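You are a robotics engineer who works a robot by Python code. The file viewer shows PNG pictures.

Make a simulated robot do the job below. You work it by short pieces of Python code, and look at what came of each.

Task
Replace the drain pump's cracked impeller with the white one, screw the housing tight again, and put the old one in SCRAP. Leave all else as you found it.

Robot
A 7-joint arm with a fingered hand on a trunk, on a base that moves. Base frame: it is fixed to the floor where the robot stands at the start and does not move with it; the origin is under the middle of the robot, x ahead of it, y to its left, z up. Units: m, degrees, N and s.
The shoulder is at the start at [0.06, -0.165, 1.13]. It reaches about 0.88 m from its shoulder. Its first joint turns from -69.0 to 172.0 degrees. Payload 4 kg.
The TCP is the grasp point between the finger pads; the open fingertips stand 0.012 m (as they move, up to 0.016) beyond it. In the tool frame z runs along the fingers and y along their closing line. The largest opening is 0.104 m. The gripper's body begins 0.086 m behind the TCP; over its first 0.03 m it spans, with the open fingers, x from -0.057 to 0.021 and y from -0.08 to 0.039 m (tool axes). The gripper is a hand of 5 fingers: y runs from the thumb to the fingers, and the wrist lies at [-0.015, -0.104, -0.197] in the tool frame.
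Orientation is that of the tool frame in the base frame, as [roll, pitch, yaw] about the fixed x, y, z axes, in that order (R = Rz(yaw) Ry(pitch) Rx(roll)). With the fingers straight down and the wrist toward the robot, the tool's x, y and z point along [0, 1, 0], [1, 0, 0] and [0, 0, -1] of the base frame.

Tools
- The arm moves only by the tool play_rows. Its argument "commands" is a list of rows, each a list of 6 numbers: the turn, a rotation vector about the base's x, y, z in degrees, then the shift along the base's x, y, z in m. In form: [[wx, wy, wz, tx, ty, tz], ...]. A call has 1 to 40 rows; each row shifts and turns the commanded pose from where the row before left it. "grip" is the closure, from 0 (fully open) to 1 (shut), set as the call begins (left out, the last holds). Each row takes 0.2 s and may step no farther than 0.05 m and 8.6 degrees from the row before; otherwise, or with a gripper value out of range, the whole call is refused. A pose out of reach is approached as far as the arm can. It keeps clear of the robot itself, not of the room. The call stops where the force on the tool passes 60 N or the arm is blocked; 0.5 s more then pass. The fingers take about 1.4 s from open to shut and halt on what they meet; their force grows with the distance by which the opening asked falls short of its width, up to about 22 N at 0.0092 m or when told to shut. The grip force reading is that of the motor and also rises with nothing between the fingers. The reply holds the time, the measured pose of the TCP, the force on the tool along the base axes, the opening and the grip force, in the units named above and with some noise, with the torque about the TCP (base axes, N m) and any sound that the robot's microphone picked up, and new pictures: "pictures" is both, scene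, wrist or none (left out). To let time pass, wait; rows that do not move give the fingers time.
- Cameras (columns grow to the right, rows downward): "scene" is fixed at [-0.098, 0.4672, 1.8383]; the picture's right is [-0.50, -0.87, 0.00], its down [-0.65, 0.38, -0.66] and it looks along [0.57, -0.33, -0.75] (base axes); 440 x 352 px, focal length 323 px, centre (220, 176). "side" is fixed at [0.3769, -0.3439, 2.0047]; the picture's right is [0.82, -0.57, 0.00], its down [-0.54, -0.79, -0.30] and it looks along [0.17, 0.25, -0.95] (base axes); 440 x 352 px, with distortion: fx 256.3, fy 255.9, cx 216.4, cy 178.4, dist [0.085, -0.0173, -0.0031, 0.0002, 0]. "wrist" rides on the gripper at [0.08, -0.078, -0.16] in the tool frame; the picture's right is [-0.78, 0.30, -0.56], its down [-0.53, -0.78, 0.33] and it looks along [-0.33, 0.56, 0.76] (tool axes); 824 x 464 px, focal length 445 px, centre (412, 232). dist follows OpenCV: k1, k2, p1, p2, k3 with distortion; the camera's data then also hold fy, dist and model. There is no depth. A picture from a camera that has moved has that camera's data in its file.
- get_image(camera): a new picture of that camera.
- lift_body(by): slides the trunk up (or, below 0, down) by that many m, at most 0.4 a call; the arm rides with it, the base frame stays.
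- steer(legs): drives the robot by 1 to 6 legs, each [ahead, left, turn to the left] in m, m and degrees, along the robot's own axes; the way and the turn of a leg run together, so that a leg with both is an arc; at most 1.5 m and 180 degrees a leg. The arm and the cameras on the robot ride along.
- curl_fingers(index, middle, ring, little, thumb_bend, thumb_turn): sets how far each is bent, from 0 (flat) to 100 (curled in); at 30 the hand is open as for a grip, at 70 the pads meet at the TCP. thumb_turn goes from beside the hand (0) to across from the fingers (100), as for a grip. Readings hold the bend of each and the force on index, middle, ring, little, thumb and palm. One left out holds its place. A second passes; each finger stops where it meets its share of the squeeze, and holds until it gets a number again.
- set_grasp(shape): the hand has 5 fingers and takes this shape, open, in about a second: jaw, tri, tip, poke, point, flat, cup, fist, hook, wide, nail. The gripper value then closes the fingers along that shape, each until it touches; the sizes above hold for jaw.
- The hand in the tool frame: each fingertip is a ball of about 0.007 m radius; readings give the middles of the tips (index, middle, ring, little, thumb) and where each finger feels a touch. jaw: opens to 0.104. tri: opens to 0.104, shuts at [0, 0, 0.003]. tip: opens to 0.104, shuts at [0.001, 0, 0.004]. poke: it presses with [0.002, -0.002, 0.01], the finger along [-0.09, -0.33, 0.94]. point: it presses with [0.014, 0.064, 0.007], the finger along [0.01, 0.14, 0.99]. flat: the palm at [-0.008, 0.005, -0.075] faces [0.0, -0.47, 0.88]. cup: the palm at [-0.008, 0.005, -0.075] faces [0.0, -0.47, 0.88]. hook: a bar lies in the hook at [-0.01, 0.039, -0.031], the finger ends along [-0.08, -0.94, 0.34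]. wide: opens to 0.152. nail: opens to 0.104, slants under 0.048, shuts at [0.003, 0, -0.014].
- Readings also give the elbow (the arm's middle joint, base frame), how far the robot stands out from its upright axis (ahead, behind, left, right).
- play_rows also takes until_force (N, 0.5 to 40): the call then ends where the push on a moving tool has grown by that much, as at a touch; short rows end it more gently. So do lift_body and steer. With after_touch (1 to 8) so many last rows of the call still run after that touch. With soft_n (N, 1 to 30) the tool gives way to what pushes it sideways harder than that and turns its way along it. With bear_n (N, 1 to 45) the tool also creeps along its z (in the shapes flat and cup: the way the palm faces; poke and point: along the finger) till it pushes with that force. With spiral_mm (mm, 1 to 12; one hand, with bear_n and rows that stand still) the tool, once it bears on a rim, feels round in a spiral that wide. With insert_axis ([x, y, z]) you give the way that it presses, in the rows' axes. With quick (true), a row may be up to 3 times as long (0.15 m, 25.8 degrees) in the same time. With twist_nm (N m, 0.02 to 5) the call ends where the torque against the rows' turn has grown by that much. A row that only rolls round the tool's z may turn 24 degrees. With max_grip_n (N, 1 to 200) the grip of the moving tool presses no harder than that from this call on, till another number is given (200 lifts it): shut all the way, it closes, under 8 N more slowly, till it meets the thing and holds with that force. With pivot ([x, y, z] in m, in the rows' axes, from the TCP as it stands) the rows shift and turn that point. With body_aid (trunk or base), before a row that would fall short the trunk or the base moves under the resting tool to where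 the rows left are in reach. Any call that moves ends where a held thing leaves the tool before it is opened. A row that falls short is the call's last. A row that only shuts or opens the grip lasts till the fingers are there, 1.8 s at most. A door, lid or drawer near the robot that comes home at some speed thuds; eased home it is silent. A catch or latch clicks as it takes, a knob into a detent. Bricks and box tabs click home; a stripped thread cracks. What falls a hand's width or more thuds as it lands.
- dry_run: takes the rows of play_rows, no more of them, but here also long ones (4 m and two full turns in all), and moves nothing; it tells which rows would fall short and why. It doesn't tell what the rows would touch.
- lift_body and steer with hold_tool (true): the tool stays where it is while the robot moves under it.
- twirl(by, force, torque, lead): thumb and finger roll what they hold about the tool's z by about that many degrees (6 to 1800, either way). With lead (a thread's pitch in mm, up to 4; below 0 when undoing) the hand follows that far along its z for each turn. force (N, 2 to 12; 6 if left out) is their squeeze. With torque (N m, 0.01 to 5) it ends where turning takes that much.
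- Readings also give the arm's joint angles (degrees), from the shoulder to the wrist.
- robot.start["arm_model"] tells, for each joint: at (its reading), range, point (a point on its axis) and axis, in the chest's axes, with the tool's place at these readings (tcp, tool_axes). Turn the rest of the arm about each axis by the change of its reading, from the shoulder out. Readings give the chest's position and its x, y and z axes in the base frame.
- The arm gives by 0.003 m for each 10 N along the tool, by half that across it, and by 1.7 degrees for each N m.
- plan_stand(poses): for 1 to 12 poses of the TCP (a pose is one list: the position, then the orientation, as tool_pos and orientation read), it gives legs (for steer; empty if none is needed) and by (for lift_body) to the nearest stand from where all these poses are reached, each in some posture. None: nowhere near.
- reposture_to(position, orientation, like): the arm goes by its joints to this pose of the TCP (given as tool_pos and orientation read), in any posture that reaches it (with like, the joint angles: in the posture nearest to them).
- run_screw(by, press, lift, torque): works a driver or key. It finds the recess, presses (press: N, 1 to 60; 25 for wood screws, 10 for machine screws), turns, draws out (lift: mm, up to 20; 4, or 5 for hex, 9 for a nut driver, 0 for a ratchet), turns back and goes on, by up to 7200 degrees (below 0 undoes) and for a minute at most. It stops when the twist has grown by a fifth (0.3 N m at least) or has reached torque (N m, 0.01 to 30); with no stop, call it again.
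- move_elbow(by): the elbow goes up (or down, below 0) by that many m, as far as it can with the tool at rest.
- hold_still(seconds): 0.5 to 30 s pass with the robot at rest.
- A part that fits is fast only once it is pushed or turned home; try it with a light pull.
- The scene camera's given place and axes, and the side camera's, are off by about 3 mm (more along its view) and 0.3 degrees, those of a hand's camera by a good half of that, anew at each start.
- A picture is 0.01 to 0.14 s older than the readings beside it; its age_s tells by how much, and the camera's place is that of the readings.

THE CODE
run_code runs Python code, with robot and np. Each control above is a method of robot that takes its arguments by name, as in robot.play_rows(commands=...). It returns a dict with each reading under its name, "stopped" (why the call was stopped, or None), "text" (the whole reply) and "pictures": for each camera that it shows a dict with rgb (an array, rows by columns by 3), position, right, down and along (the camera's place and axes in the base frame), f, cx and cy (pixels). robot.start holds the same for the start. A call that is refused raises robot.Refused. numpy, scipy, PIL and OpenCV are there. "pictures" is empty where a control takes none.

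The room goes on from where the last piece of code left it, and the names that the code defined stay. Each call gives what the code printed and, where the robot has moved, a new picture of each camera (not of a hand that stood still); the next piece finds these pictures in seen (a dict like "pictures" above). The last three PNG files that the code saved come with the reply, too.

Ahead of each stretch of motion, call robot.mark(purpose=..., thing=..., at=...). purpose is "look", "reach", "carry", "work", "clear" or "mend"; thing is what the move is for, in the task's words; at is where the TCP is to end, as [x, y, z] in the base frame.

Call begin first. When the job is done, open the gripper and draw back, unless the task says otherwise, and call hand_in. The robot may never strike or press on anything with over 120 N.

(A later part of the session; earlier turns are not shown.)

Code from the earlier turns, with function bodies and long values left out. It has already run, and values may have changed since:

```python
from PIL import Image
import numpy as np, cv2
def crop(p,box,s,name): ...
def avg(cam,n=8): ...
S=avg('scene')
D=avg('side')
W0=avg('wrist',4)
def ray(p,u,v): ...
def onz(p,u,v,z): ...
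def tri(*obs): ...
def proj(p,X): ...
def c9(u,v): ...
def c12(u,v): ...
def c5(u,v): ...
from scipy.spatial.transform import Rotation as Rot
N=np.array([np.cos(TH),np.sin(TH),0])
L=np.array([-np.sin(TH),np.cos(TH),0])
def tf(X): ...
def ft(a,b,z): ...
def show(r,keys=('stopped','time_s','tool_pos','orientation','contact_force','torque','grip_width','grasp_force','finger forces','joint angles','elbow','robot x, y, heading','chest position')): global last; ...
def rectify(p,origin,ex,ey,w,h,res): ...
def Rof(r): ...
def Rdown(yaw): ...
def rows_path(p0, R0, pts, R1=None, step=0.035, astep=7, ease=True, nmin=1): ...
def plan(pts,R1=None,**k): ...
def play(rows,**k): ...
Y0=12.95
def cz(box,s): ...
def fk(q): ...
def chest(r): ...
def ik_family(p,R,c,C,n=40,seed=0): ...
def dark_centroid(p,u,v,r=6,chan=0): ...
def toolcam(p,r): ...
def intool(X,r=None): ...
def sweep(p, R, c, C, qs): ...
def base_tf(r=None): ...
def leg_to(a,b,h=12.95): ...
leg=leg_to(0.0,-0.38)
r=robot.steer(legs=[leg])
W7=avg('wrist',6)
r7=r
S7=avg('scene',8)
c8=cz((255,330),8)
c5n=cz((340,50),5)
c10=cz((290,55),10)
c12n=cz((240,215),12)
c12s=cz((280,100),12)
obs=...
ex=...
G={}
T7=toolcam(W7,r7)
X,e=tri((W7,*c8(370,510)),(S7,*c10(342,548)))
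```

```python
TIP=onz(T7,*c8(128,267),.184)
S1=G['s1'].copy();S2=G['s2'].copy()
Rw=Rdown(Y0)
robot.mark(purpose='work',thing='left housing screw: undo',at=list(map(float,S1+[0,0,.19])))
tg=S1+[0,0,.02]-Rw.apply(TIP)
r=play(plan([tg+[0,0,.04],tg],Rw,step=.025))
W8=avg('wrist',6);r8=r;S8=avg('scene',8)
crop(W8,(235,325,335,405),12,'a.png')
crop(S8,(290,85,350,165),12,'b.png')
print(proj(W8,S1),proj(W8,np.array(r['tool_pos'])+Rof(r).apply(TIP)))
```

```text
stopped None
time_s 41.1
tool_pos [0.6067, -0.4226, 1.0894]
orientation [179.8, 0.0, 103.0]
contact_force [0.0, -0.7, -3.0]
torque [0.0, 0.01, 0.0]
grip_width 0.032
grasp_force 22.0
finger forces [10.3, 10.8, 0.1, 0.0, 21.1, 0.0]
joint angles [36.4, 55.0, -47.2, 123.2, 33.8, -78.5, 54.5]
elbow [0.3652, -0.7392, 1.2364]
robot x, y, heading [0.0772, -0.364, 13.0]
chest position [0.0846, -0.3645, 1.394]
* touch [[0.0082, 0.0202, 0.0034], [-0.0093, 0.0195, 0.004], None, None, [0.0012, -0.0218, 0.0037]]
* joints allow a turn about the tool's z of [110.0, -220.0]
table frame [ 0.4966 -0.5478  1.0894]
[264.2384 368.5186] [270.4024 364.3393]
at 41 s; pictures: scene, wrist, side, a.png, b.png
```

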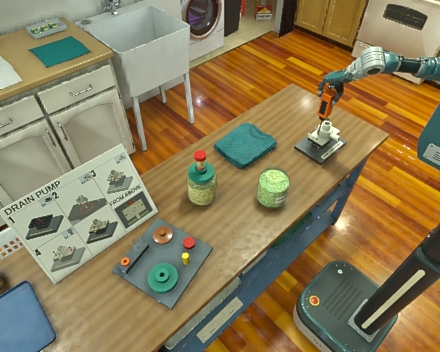

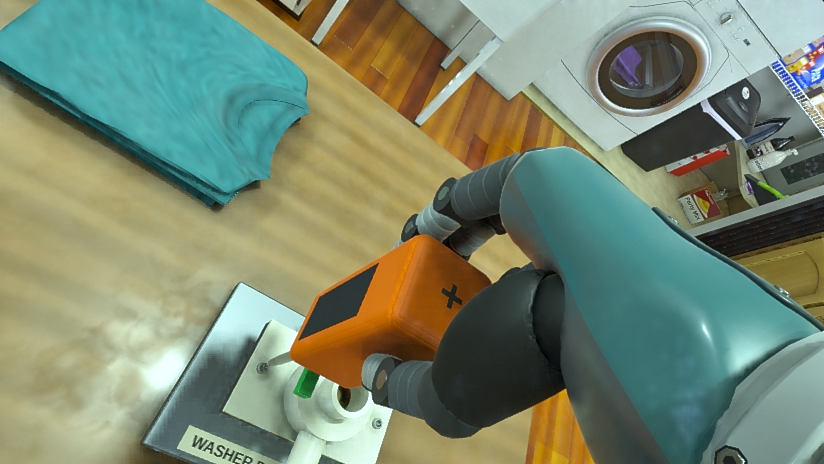

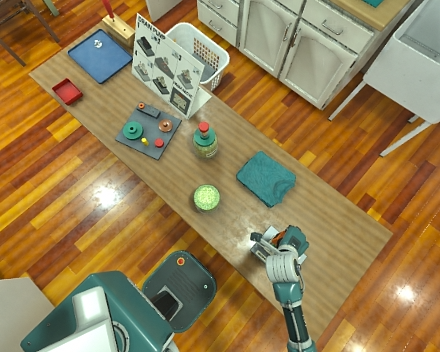

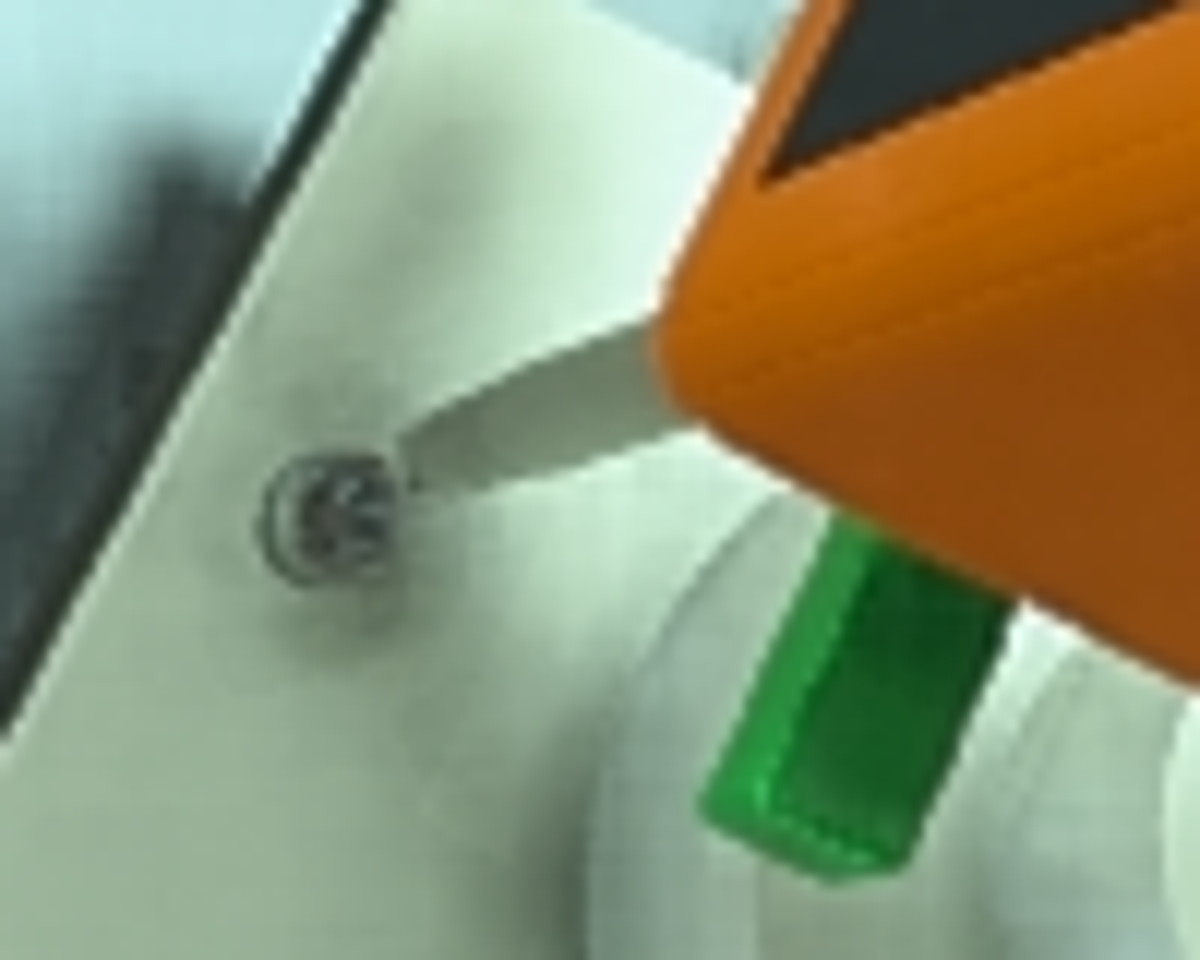

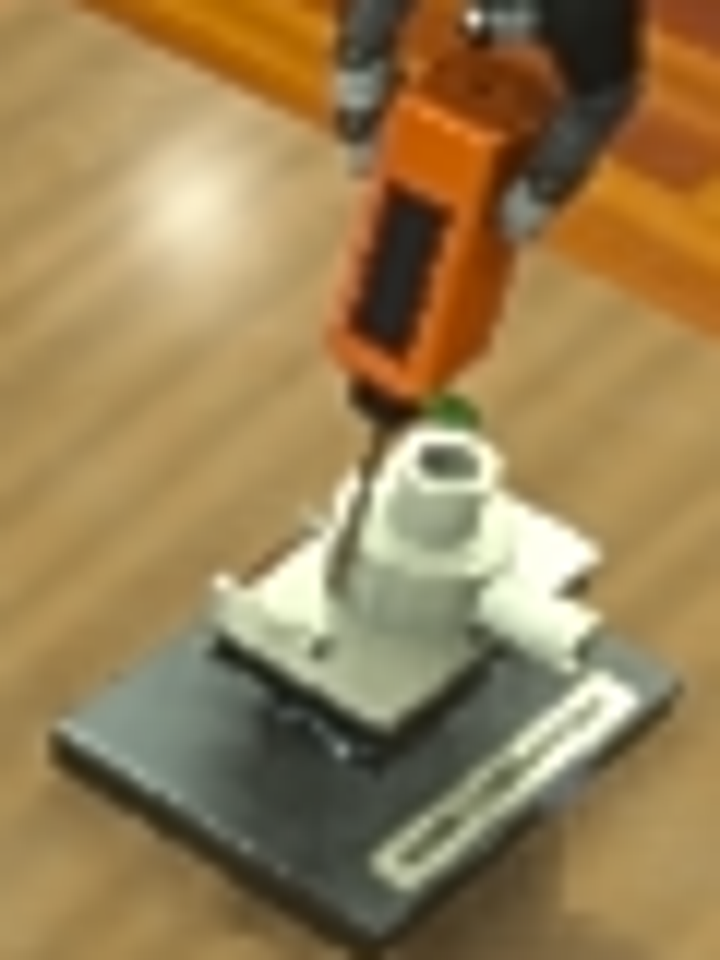

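```python
def avg(cam,n=8):
    ims=[];ps=[];rs=[]
    for i in range(n):
        r=robot.get_image(camera=cam);p=r['pictures'][cam]
        ims.append(p['rgb'].astype(float));ps.append(p);rs.append(r)
    p=dict(p); p['rgb']=np.clip(np.mean(ims,0),0,255).astype(np.uint8)
    for k in ('position','right','down','along'): p[k]=np.mean([q[k] for q in ps],0)
    p['rs']=[{k:v for k,v in r.items() if k!='pictures'} for r in rs]
    p['sd']=np.std([q['position'] for q in ps],0),np.std([q['along'] for q in ps],0)
    return p
W8=avg('wrist',12);print(W8['sd'],W8['rs'][0].keys())
print([r.get('tool_pos') for r in W8['rs']][:4])
c12=cz((235,325),12)
X,e=tri(*obs['s1'],(W8,*c12(337,516)));print(tf(X),e)
print(tf(onz(W8,*c12(337,516),.8855)),tf(onz(W8,377,423.7,.8855)))
print(proj(S,S1),proj(S,S1+[0,0,.02]))
crop(W8,(245,350,295,385),24,'a.png')
crop(W8,(355,405,400,440),24,'b.png')
```

```text
(array([0., 0., 0.]), array([0., 0., 0.])) dict_keys(['stopped', 'text', 'taken'])
[None, None, None, None]
[ 0.496  -0.5512  0.8854] [0.0001, 0.0006, 0.0006]
[ 0.496  -0.5506  0.8855] [ 0.4959 -0.6611  0.8855]
[316.4945 137.5113] [317.5331 134.0519]
at 41 s; pictures: a.png, b.png
```

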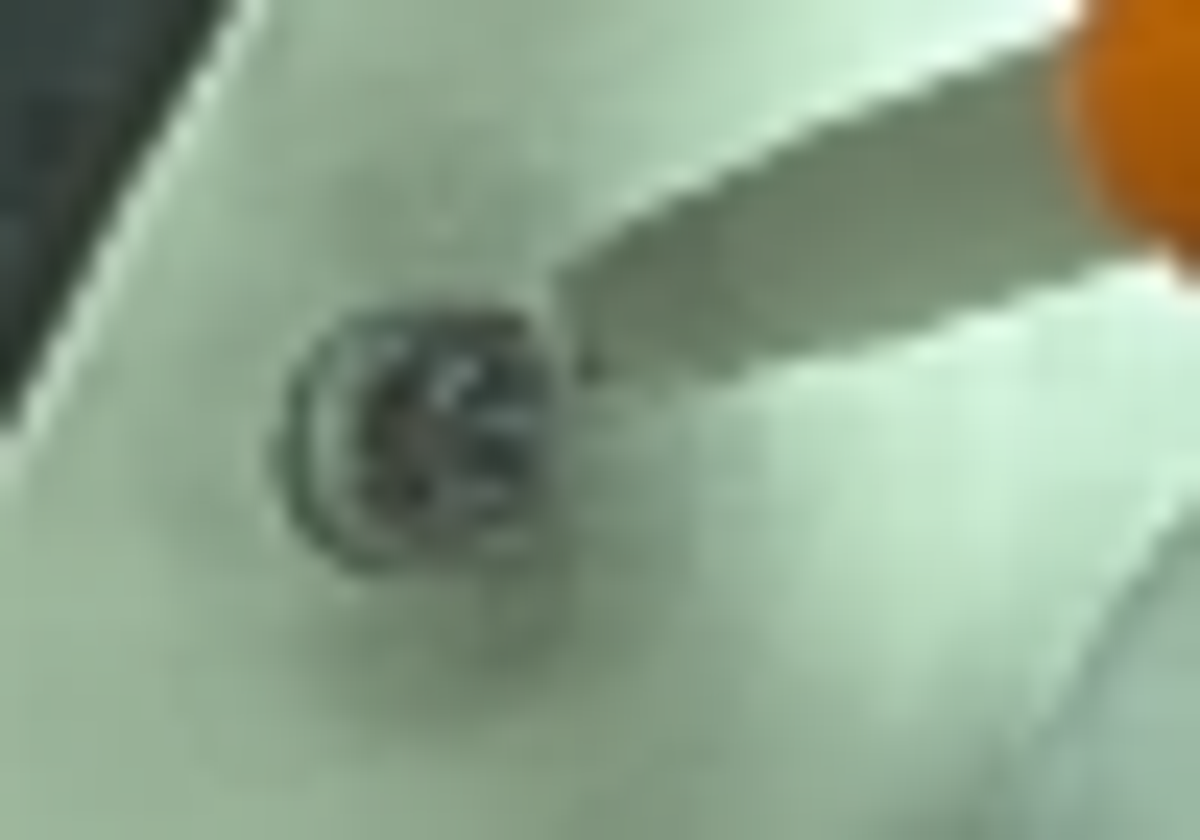

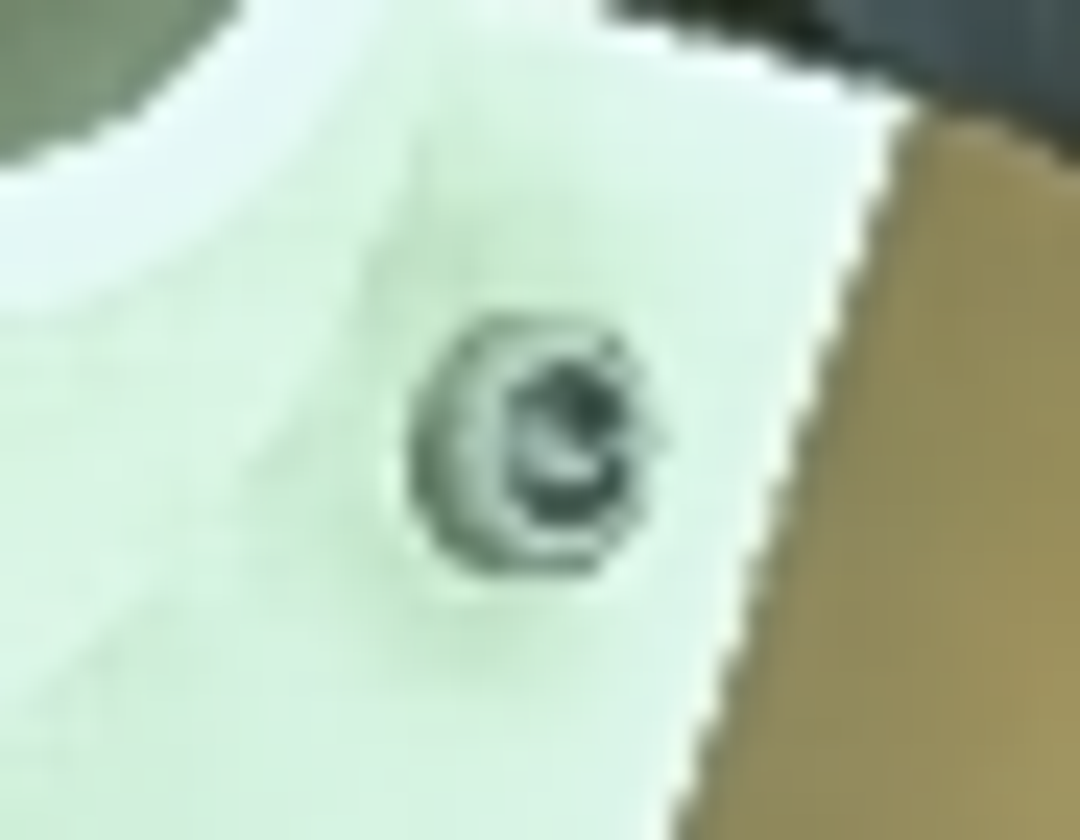

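```python
def aim(W,tip_px,scr_px,zs,ztip,h):
    # world shift that brings the tip h over the screw
    T=toolcam(W,last);tip=onz(T,*tip_px,ztip)
    tipw=np.array(last['tool_pos'])+Rof(last).apply(tip)
    s=onz(W,*scr_px,zs)
    return s+[0,0,h]-tipw,tip,s
d,TIP,s=aim(W8,(269.8,363.3),(263.3,368.1),.8858,.183,.006);print(tf(d),TIP,tf(s))
r=play([[0,0,0,*(d*.6)],[0,0,0,*(d*.4)]])
W9=avg('wrist',8);S9=avg('scene',8)
crop(W9,(245,345,295,380),24,'a.png')
crop(S9,(300,115,335,150),24,'b.png')
```

```text
[-0.0006 -0.002  -0.0146] [-0.0009 -0.0006  0.183 ] [ 0.496  -0.5507  0.8858]
stopped None
time_s 41.9
tool_pos [0.6068, -0.4248, 1.075]
orientation [179.8, 0.1, 103.0]
contact_force [1.8, 0.3, -2.1]
torque [0.0, 0.0, 0.0]
grip_width 0.032
grasp_force 21.8
finger forces [10.3, 10.8, 0.1, 0.0, 21.2, 0.1]
joint angles [34.8, 55.1, -47.7, 122.3, 32.2, -76.6, 54.7]
elbow [0.3612, -0.7427, 1.2323]
robot x, y, heading [0.0772, -0.364, 13.0]
chest position [0.0846, -0.3646, 1.394]
* touch [[0.0088, 0.0197, 0.004], [-0.0086, 0.0201, 0.0043], None, None, [0.0008, -0.0218, 0.0026]]
* joints allow a turn about the tool's z of [50.0, -220.0]
table frame [ 0.4962 -0.55    1.075 ]
at 42 s; pictures: scene, wrist, side, a.png, b.png
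```

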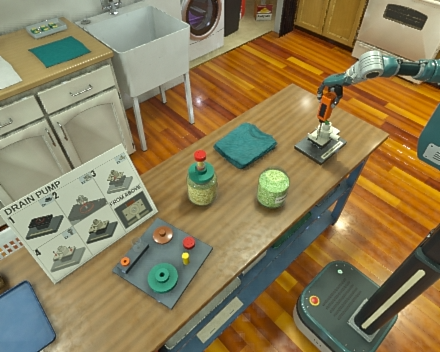

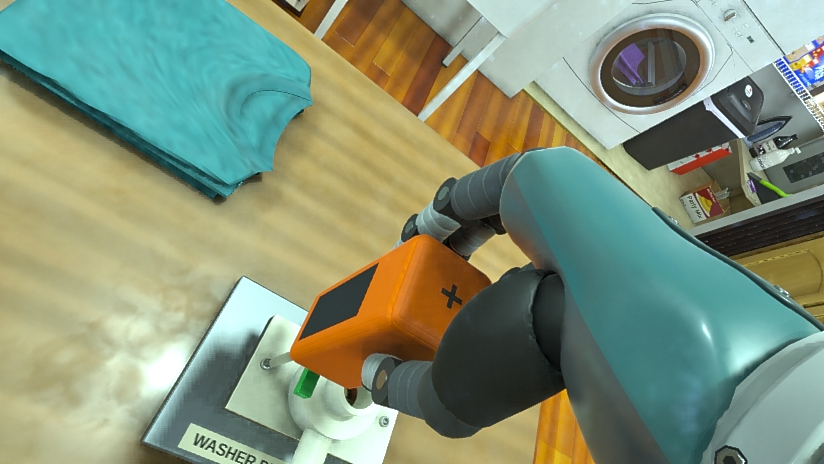

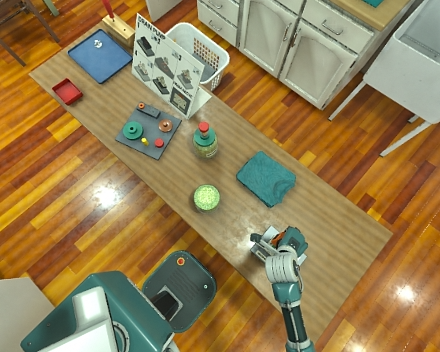

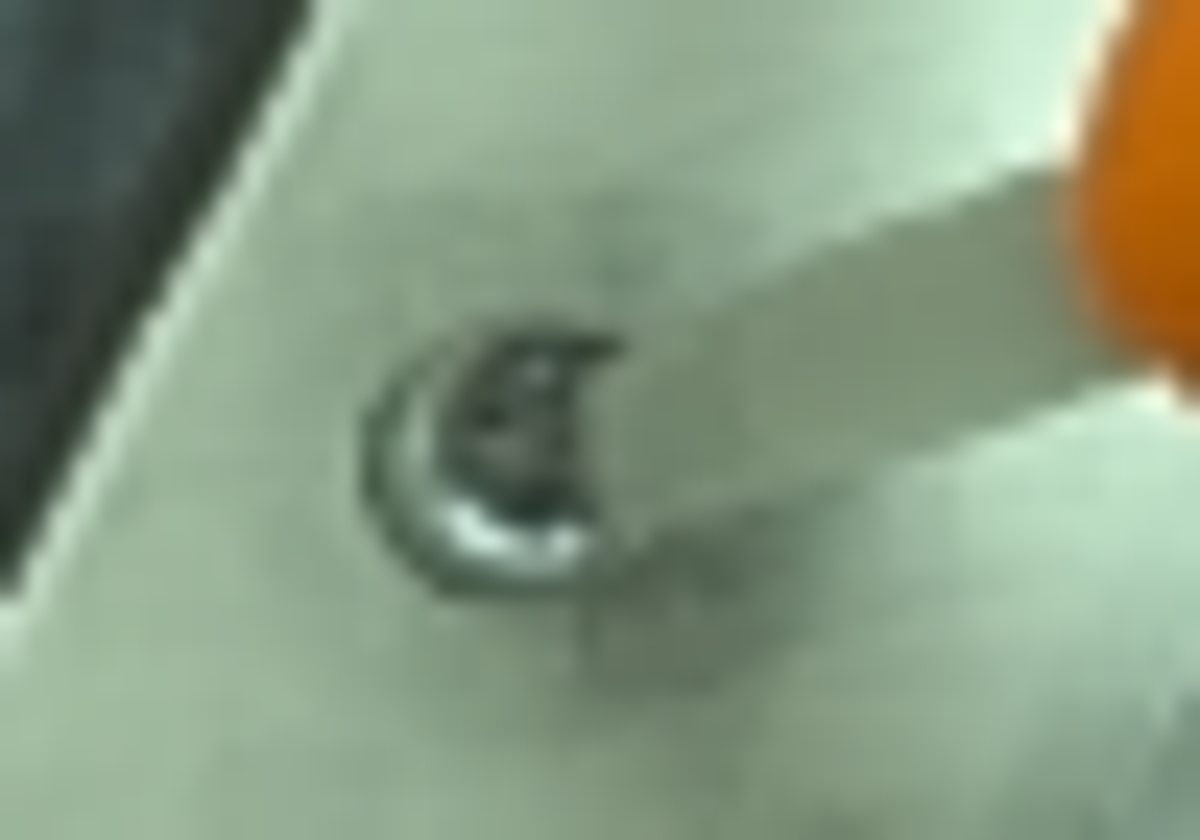

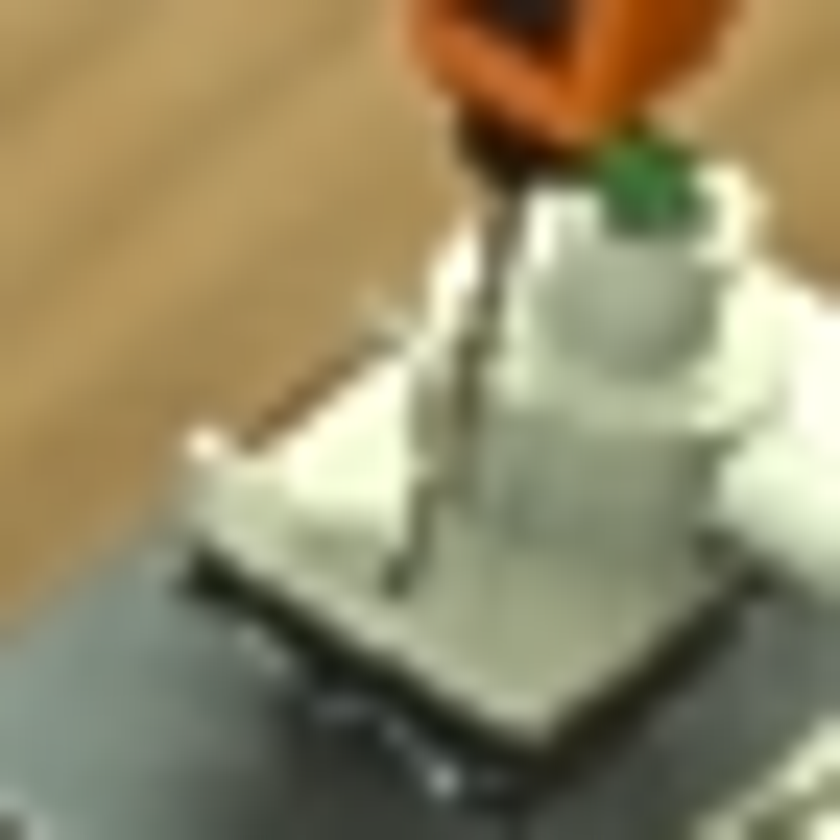

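```python
P1=np.array(last['tool_pos'])
r=robot.run_screw(by=-5400,press=12,lift=4);print(r['text']);last=r
W10=avg('wrist',8);S10=avg('scene',8)
crop(W10,(235,325,335,405),12,'a.png')
crop(S10,(290,85,350,165),12,'b.png')
```

```text
time_s: 123.5
tool_pos: [0.6035, -0.4249, 1.0734]
orientation: [178.7, 0.4, 102.9]
contact_force: [-0.4, -0.2, -3.1]
torque: [0.0, -0.01, 0.05]
grip_width: 0.0326
grasp_force: 21.9
shape: tri
bend: [57.0, 57.0, 100.0, 100.0, 55.0, 100.0]
finger forces: [10.4, 11.0, 0.1, 0.0, 21.6, 0.0]
fingertips: [[0.0088, 0.0243, 0.0042], [-0.0087, 0.0239, 0.0032], [-0.0248, -0.0057, -0.0649], [-0.0361, -0.0058, -0.0709], [0.0006, -0.0269, 0.0035]]
touch: [[0.009, 0.0192, 0.0048], [-0.009, 0.0202, 0.0033], -, -, [0.0016, -0.0217, 0.0036]]
joint angles: [32.5, 54.7, -46.2, 123.5, 29.9, -76.8, 54.8]
elbow: [0.3516, -0.7446, 1.2275]
trunk travel left (down, up): [-0.89, 0.02]
robot x, y, heading: [0.0772, -0.364, 13.0]
stands out: [0.556, 0.24, 0.24, 0.516]
chest position: [0.0845, -0.3645, 1.394]
chest axes: [[0.9753, 0.2208, -0.0022], [-0.2207, 0.9753, 0.0031], [0.0028, -0.0025, 1.0]]
turned: 0.0
stopped: it comes no further out
at 124 s; pictures: scene, wrist, side, a.png, b.png
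```

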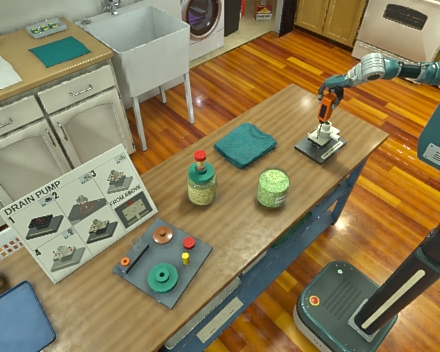

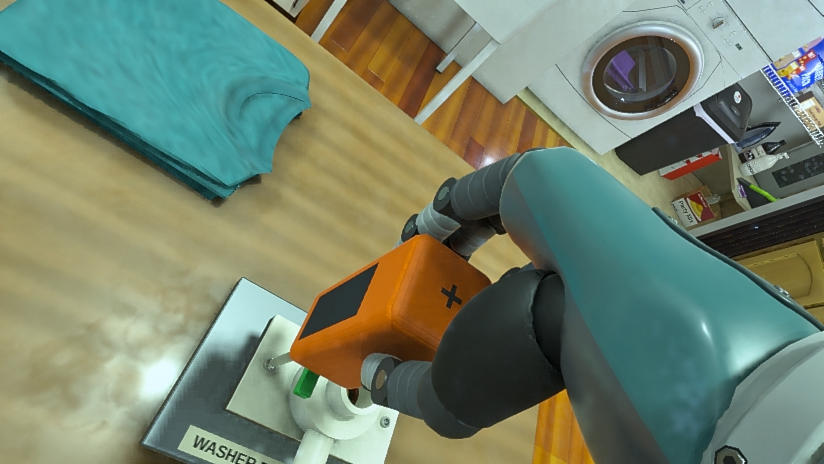

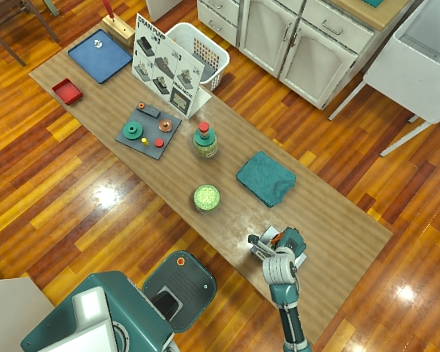

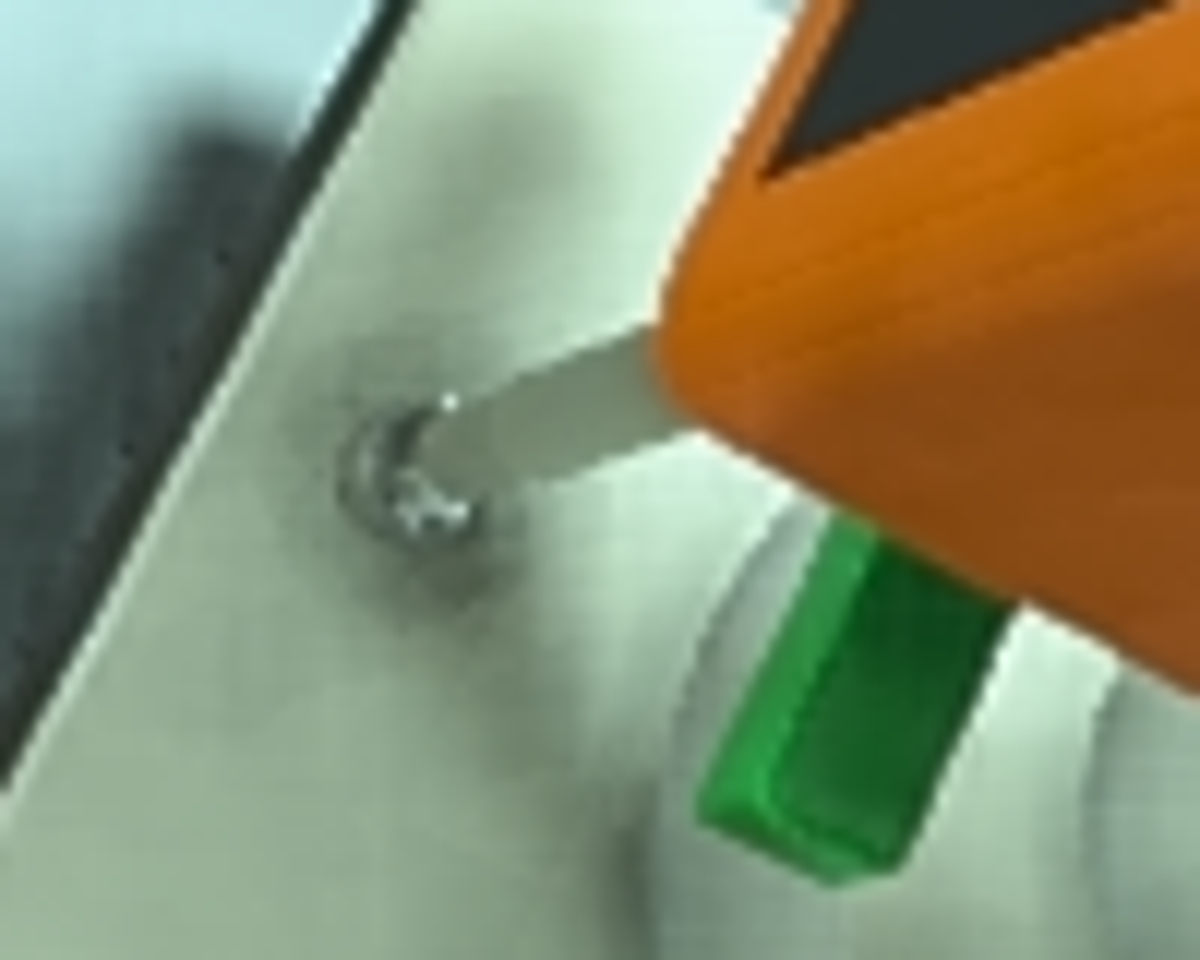

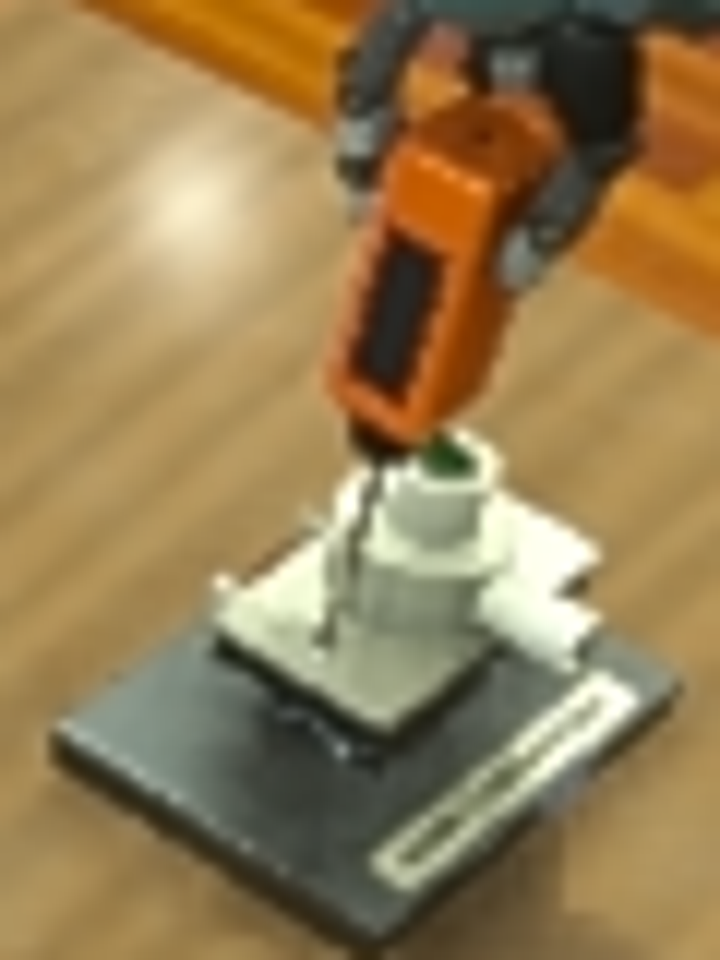

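```python
r10=last
def flange(W,z=.8825,res=.00015,cen=(.496,-.607),w=.16,h=.10): return rectify(W,ft(cen[0]+h/2,cen[1]+w/2,z),-L,-N,w,h,res)
A=flange(W9);B=flange(W10)
Image.fromarray(np.vstack([A,B])).save('a.png')
crop(W10,(245,345,295,380),24,'b.png')
print(tf(np.array(last['tool_pos'])+Rof(last).apply(TIP)))
print({k:v for k,v in r.items() if k not in robot.start})
```

```text
[ 0.4965 -0.5515  0.8904]
{'touch': [[0.009, 0.0192, 0.0048], [-0.009, 0.0202, 0.0033], None, None, [0.0016, -0.0217, 0.0036]], 'turned': 0.0}
at 124 s; pictures: a.png, b.png
```

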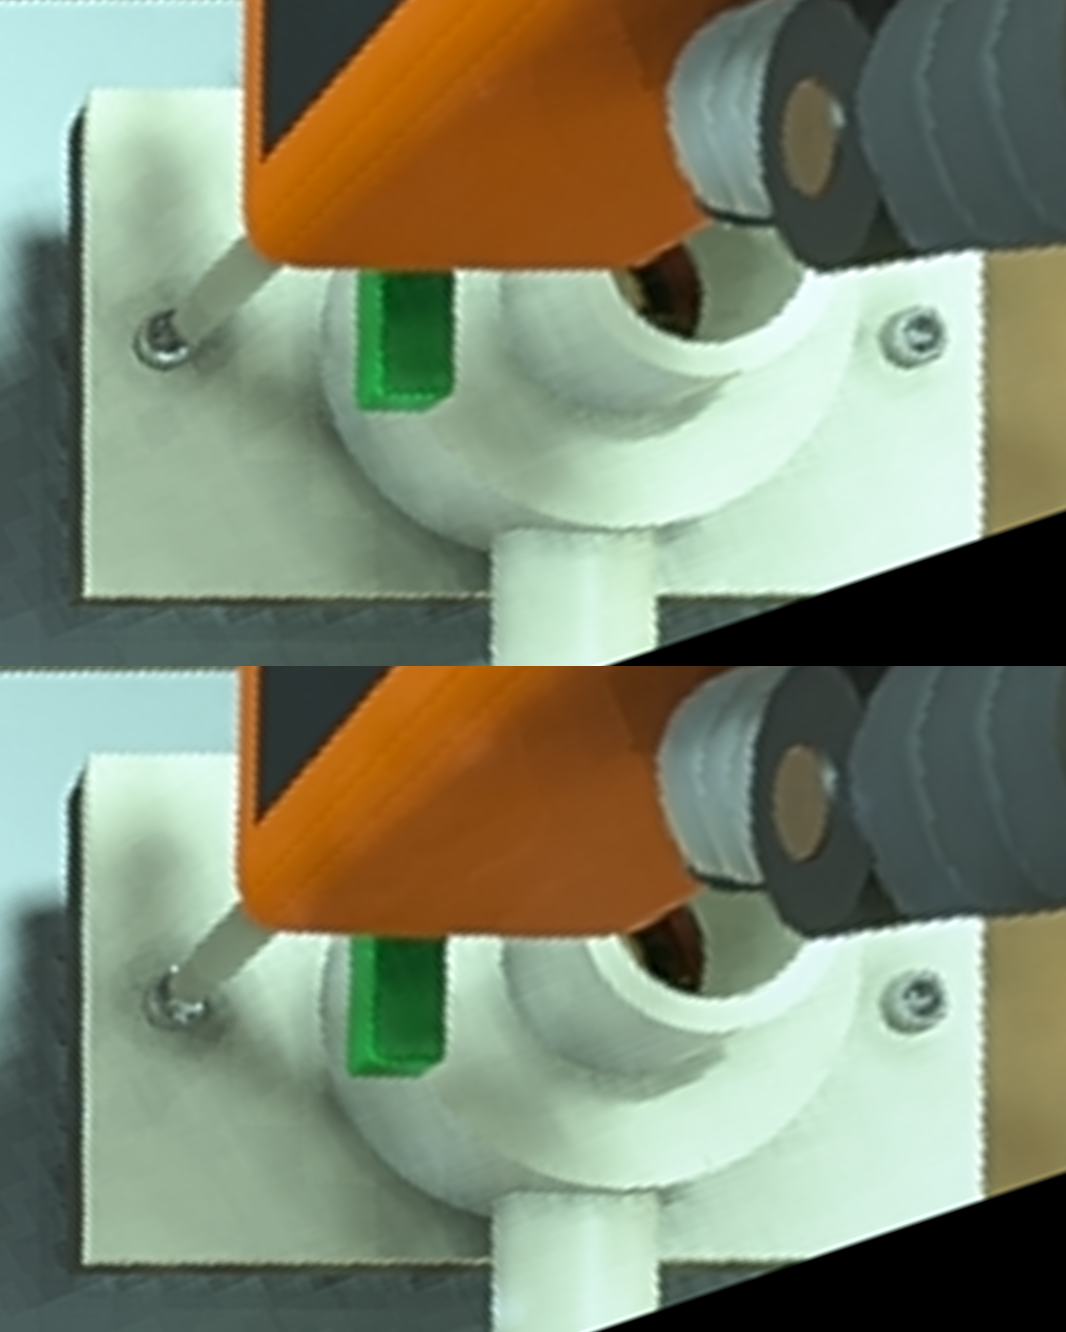

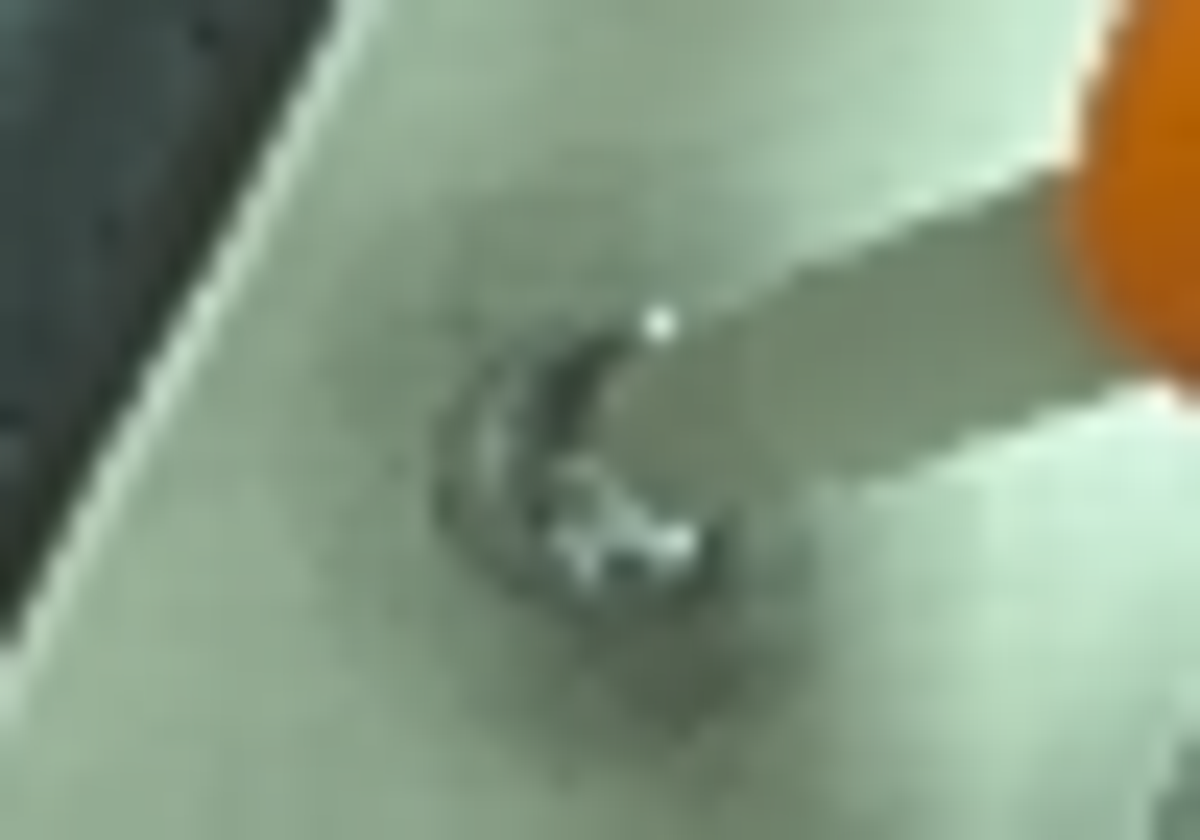

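```python
r=play([[0,0,0,0,0,.002],[0,0,0,0,0,.002]])
W11=avg('wrist',8);S11=avg('scene',8)
Image.fromarray(np.vstack([flange(W,res=.00006,cen=(.496,-.553),w=.05,h=.024) for W in (W9,W10,W11)])).save('a.png')
crop(W11,(245,345,295,380),24,'b.png')
```

```text
stopped None
time_s 124.2
tool_pos [0.602, -0.4251, 1.0784]
orientation [178.7, 0.4, 102.9]
contact_force [-0.4, -0.5, -2.5]
torque [-0.02, 0.0, 0.0]
grip_width 0.0326
grasp_force 22.0
finger forces [10.5, 11.2, 0.1, 0.1, 21.6, 0.0]
joint angles [32.9, 54.8, -46.0, 124.0, 30.3, -77.5, 54.7]
elbow [0.3579, -0.7471, 1.2267]
robot x, y, heading [0.0772, -0.364, 13.0]
chest position [0.0845, -0.3645, 1.394]
* touch [[0.0084, 0.0199, 0.0036], [-0.0091, 0.0197, 0.0039], None, None, [0.0015, -0.0216, 0.0026]]
* joints allow a turn about the tool's z of [50.0, -220.0]
table frame [ 0.4914 -0.5492  1.0784]
at 124 s; pictures: scene, wrist, side, a.png, b.png
```

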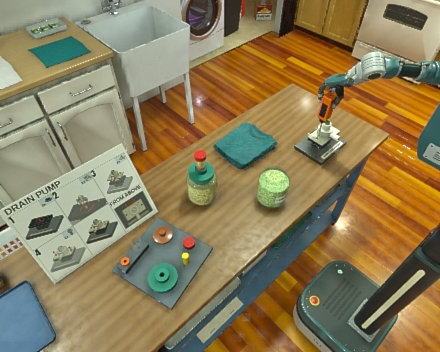

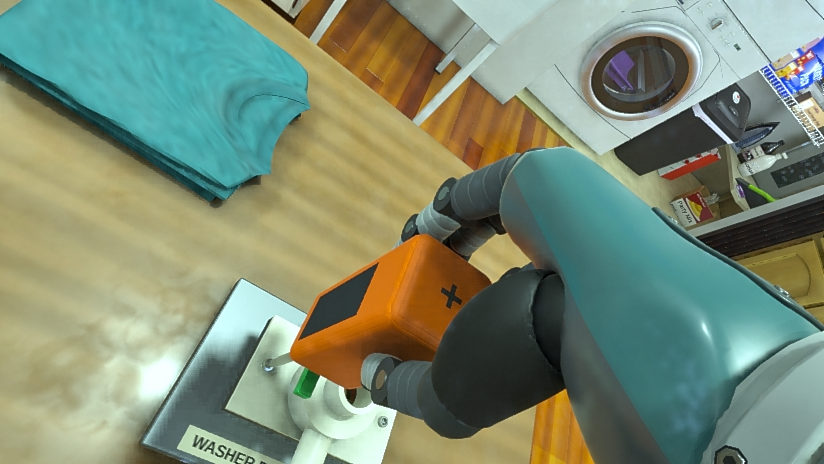

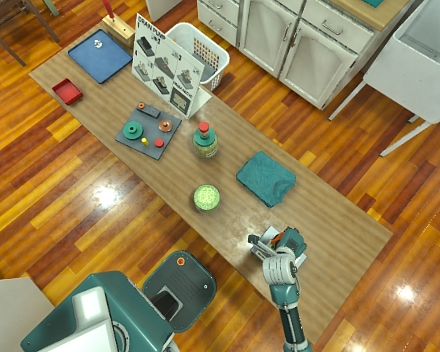

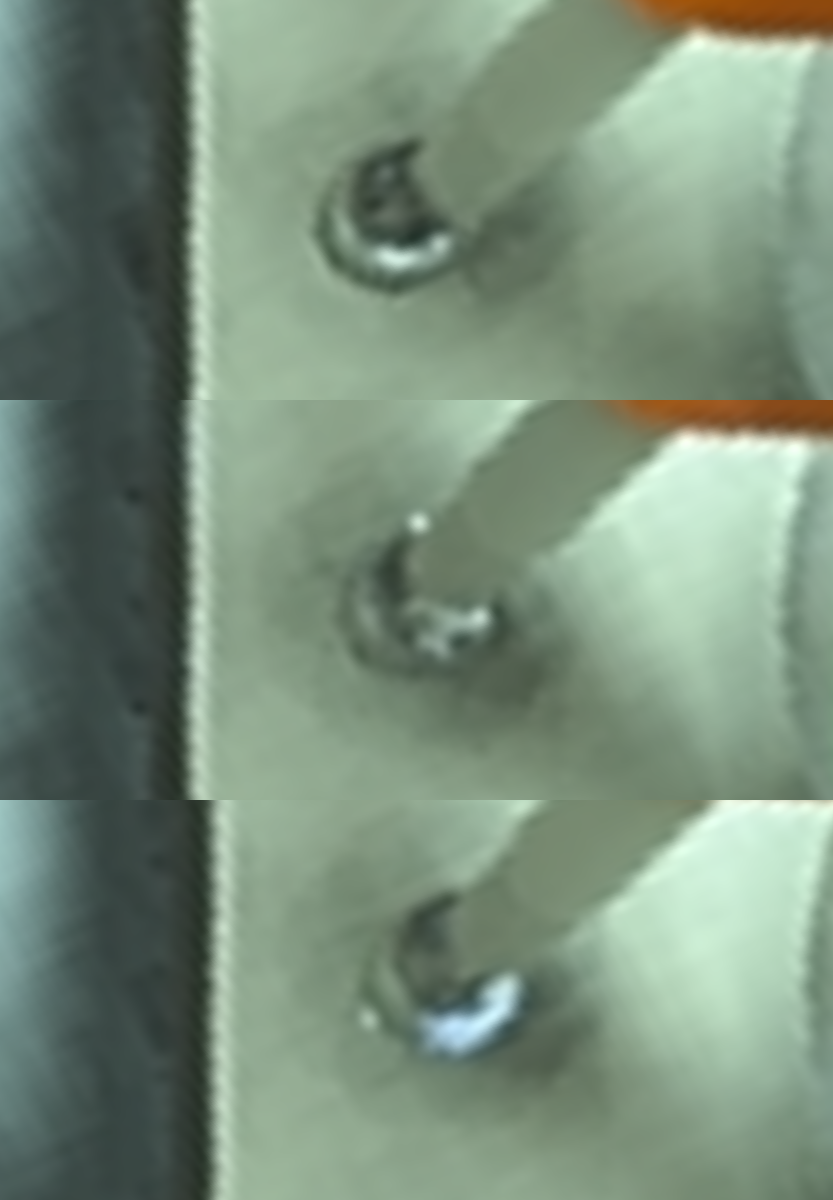

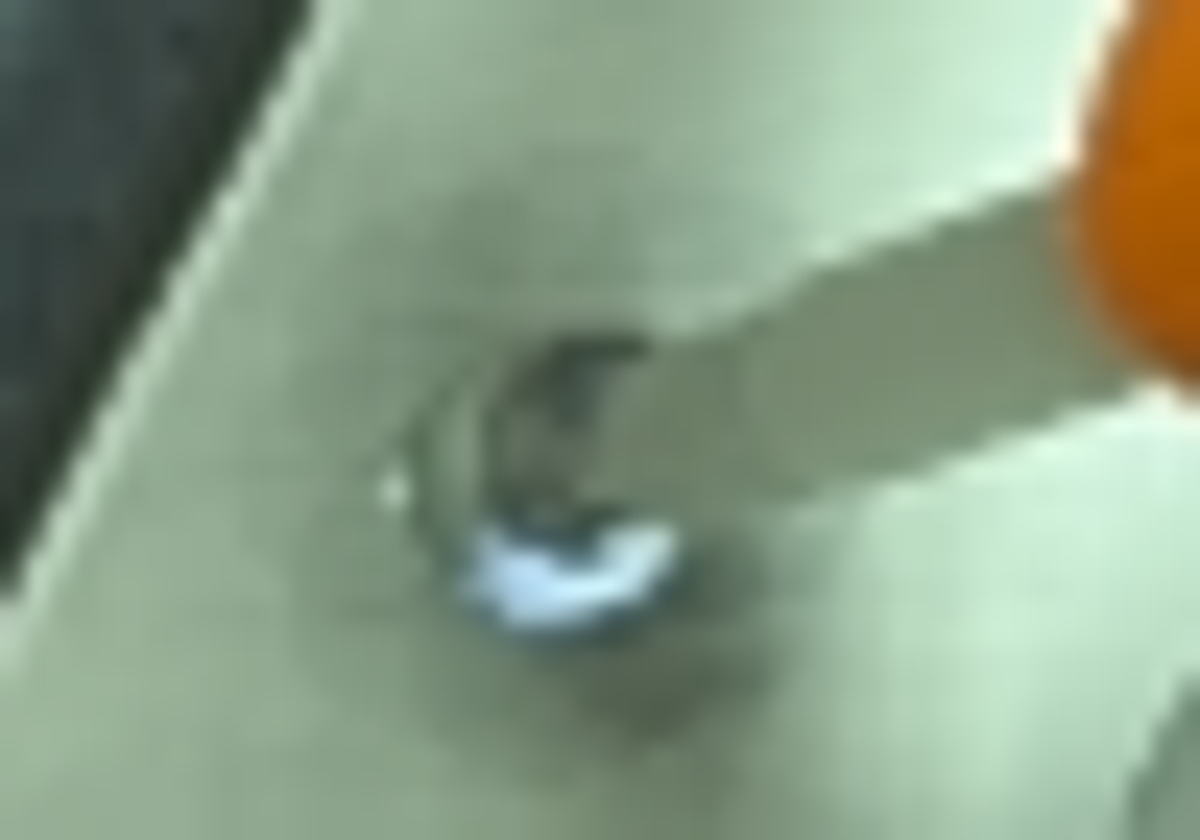

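```python
def reg(A,B,mask):
    a=cv2.cvtColor(A,cv2.COLOR_RGB2GRAY).astype(np.float32);b=cv2.cvtColor(B,cv2.COLOR_RGB2GRAY).astype(np.float32)
    M=np.eye(2,3,dtype=np.float32)
    cc,M=cv2.findTransformECC(a,b,M,cv2.MOTION_EUCLIDEAN,(3,200,1e-6),mask,5)
    return M
A=flange(W9);mask=np.zeros(A.shape[:2],np.uint8)
mask[60:120,60:220]=255;mask[60:630,75:105]=255;mask[575:610,60:440]=255;mask[280:480,870:1000]=255
outs=[A]
for W in (W10,W11):
    B=flange(W);M=reg(A,B,mask);print(M)
    outs.append(cv2.warpAffine(B,M,(A.shape[1],A.shape[0]),flags=cv2.INTER_CUBIC+cv2.WARP_INVERSE_MAP))
    print(tf(W['position']))
im=np.hstack([cv2.resize(o[270:410,100:240],None,fx=4,fy=4,interpolation=cv2.INTER_CUBIC) for o in outs]).copy()
for k in range(3): cv2.circle(im,(k*560+(165-100)*4,(341-270)*4),122,(255,0,0),1)
Image.fromarray(im).save('a.png')
Image.fromarray(np.hstack([cv2.resize(s['rgb'][125:148,305:328],None,fx=24,fy=24,interpolation=cv2.INTER_CUBIC) for s in (S7,S9,S11)])).save('b.png')
```

```text
[[ 1.      0.0015 -0.92  ]
 [-0.0015  1.      0.3607]]
[ 0.4102 -0.4687  1.2318]
[[  1.       0.0014   8.4066]
 [ -0.0014   1.     -11.1609]]
[ 0.411  -0.4696  1.2358]
at 124 s; pictures: a.png, b.png
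```

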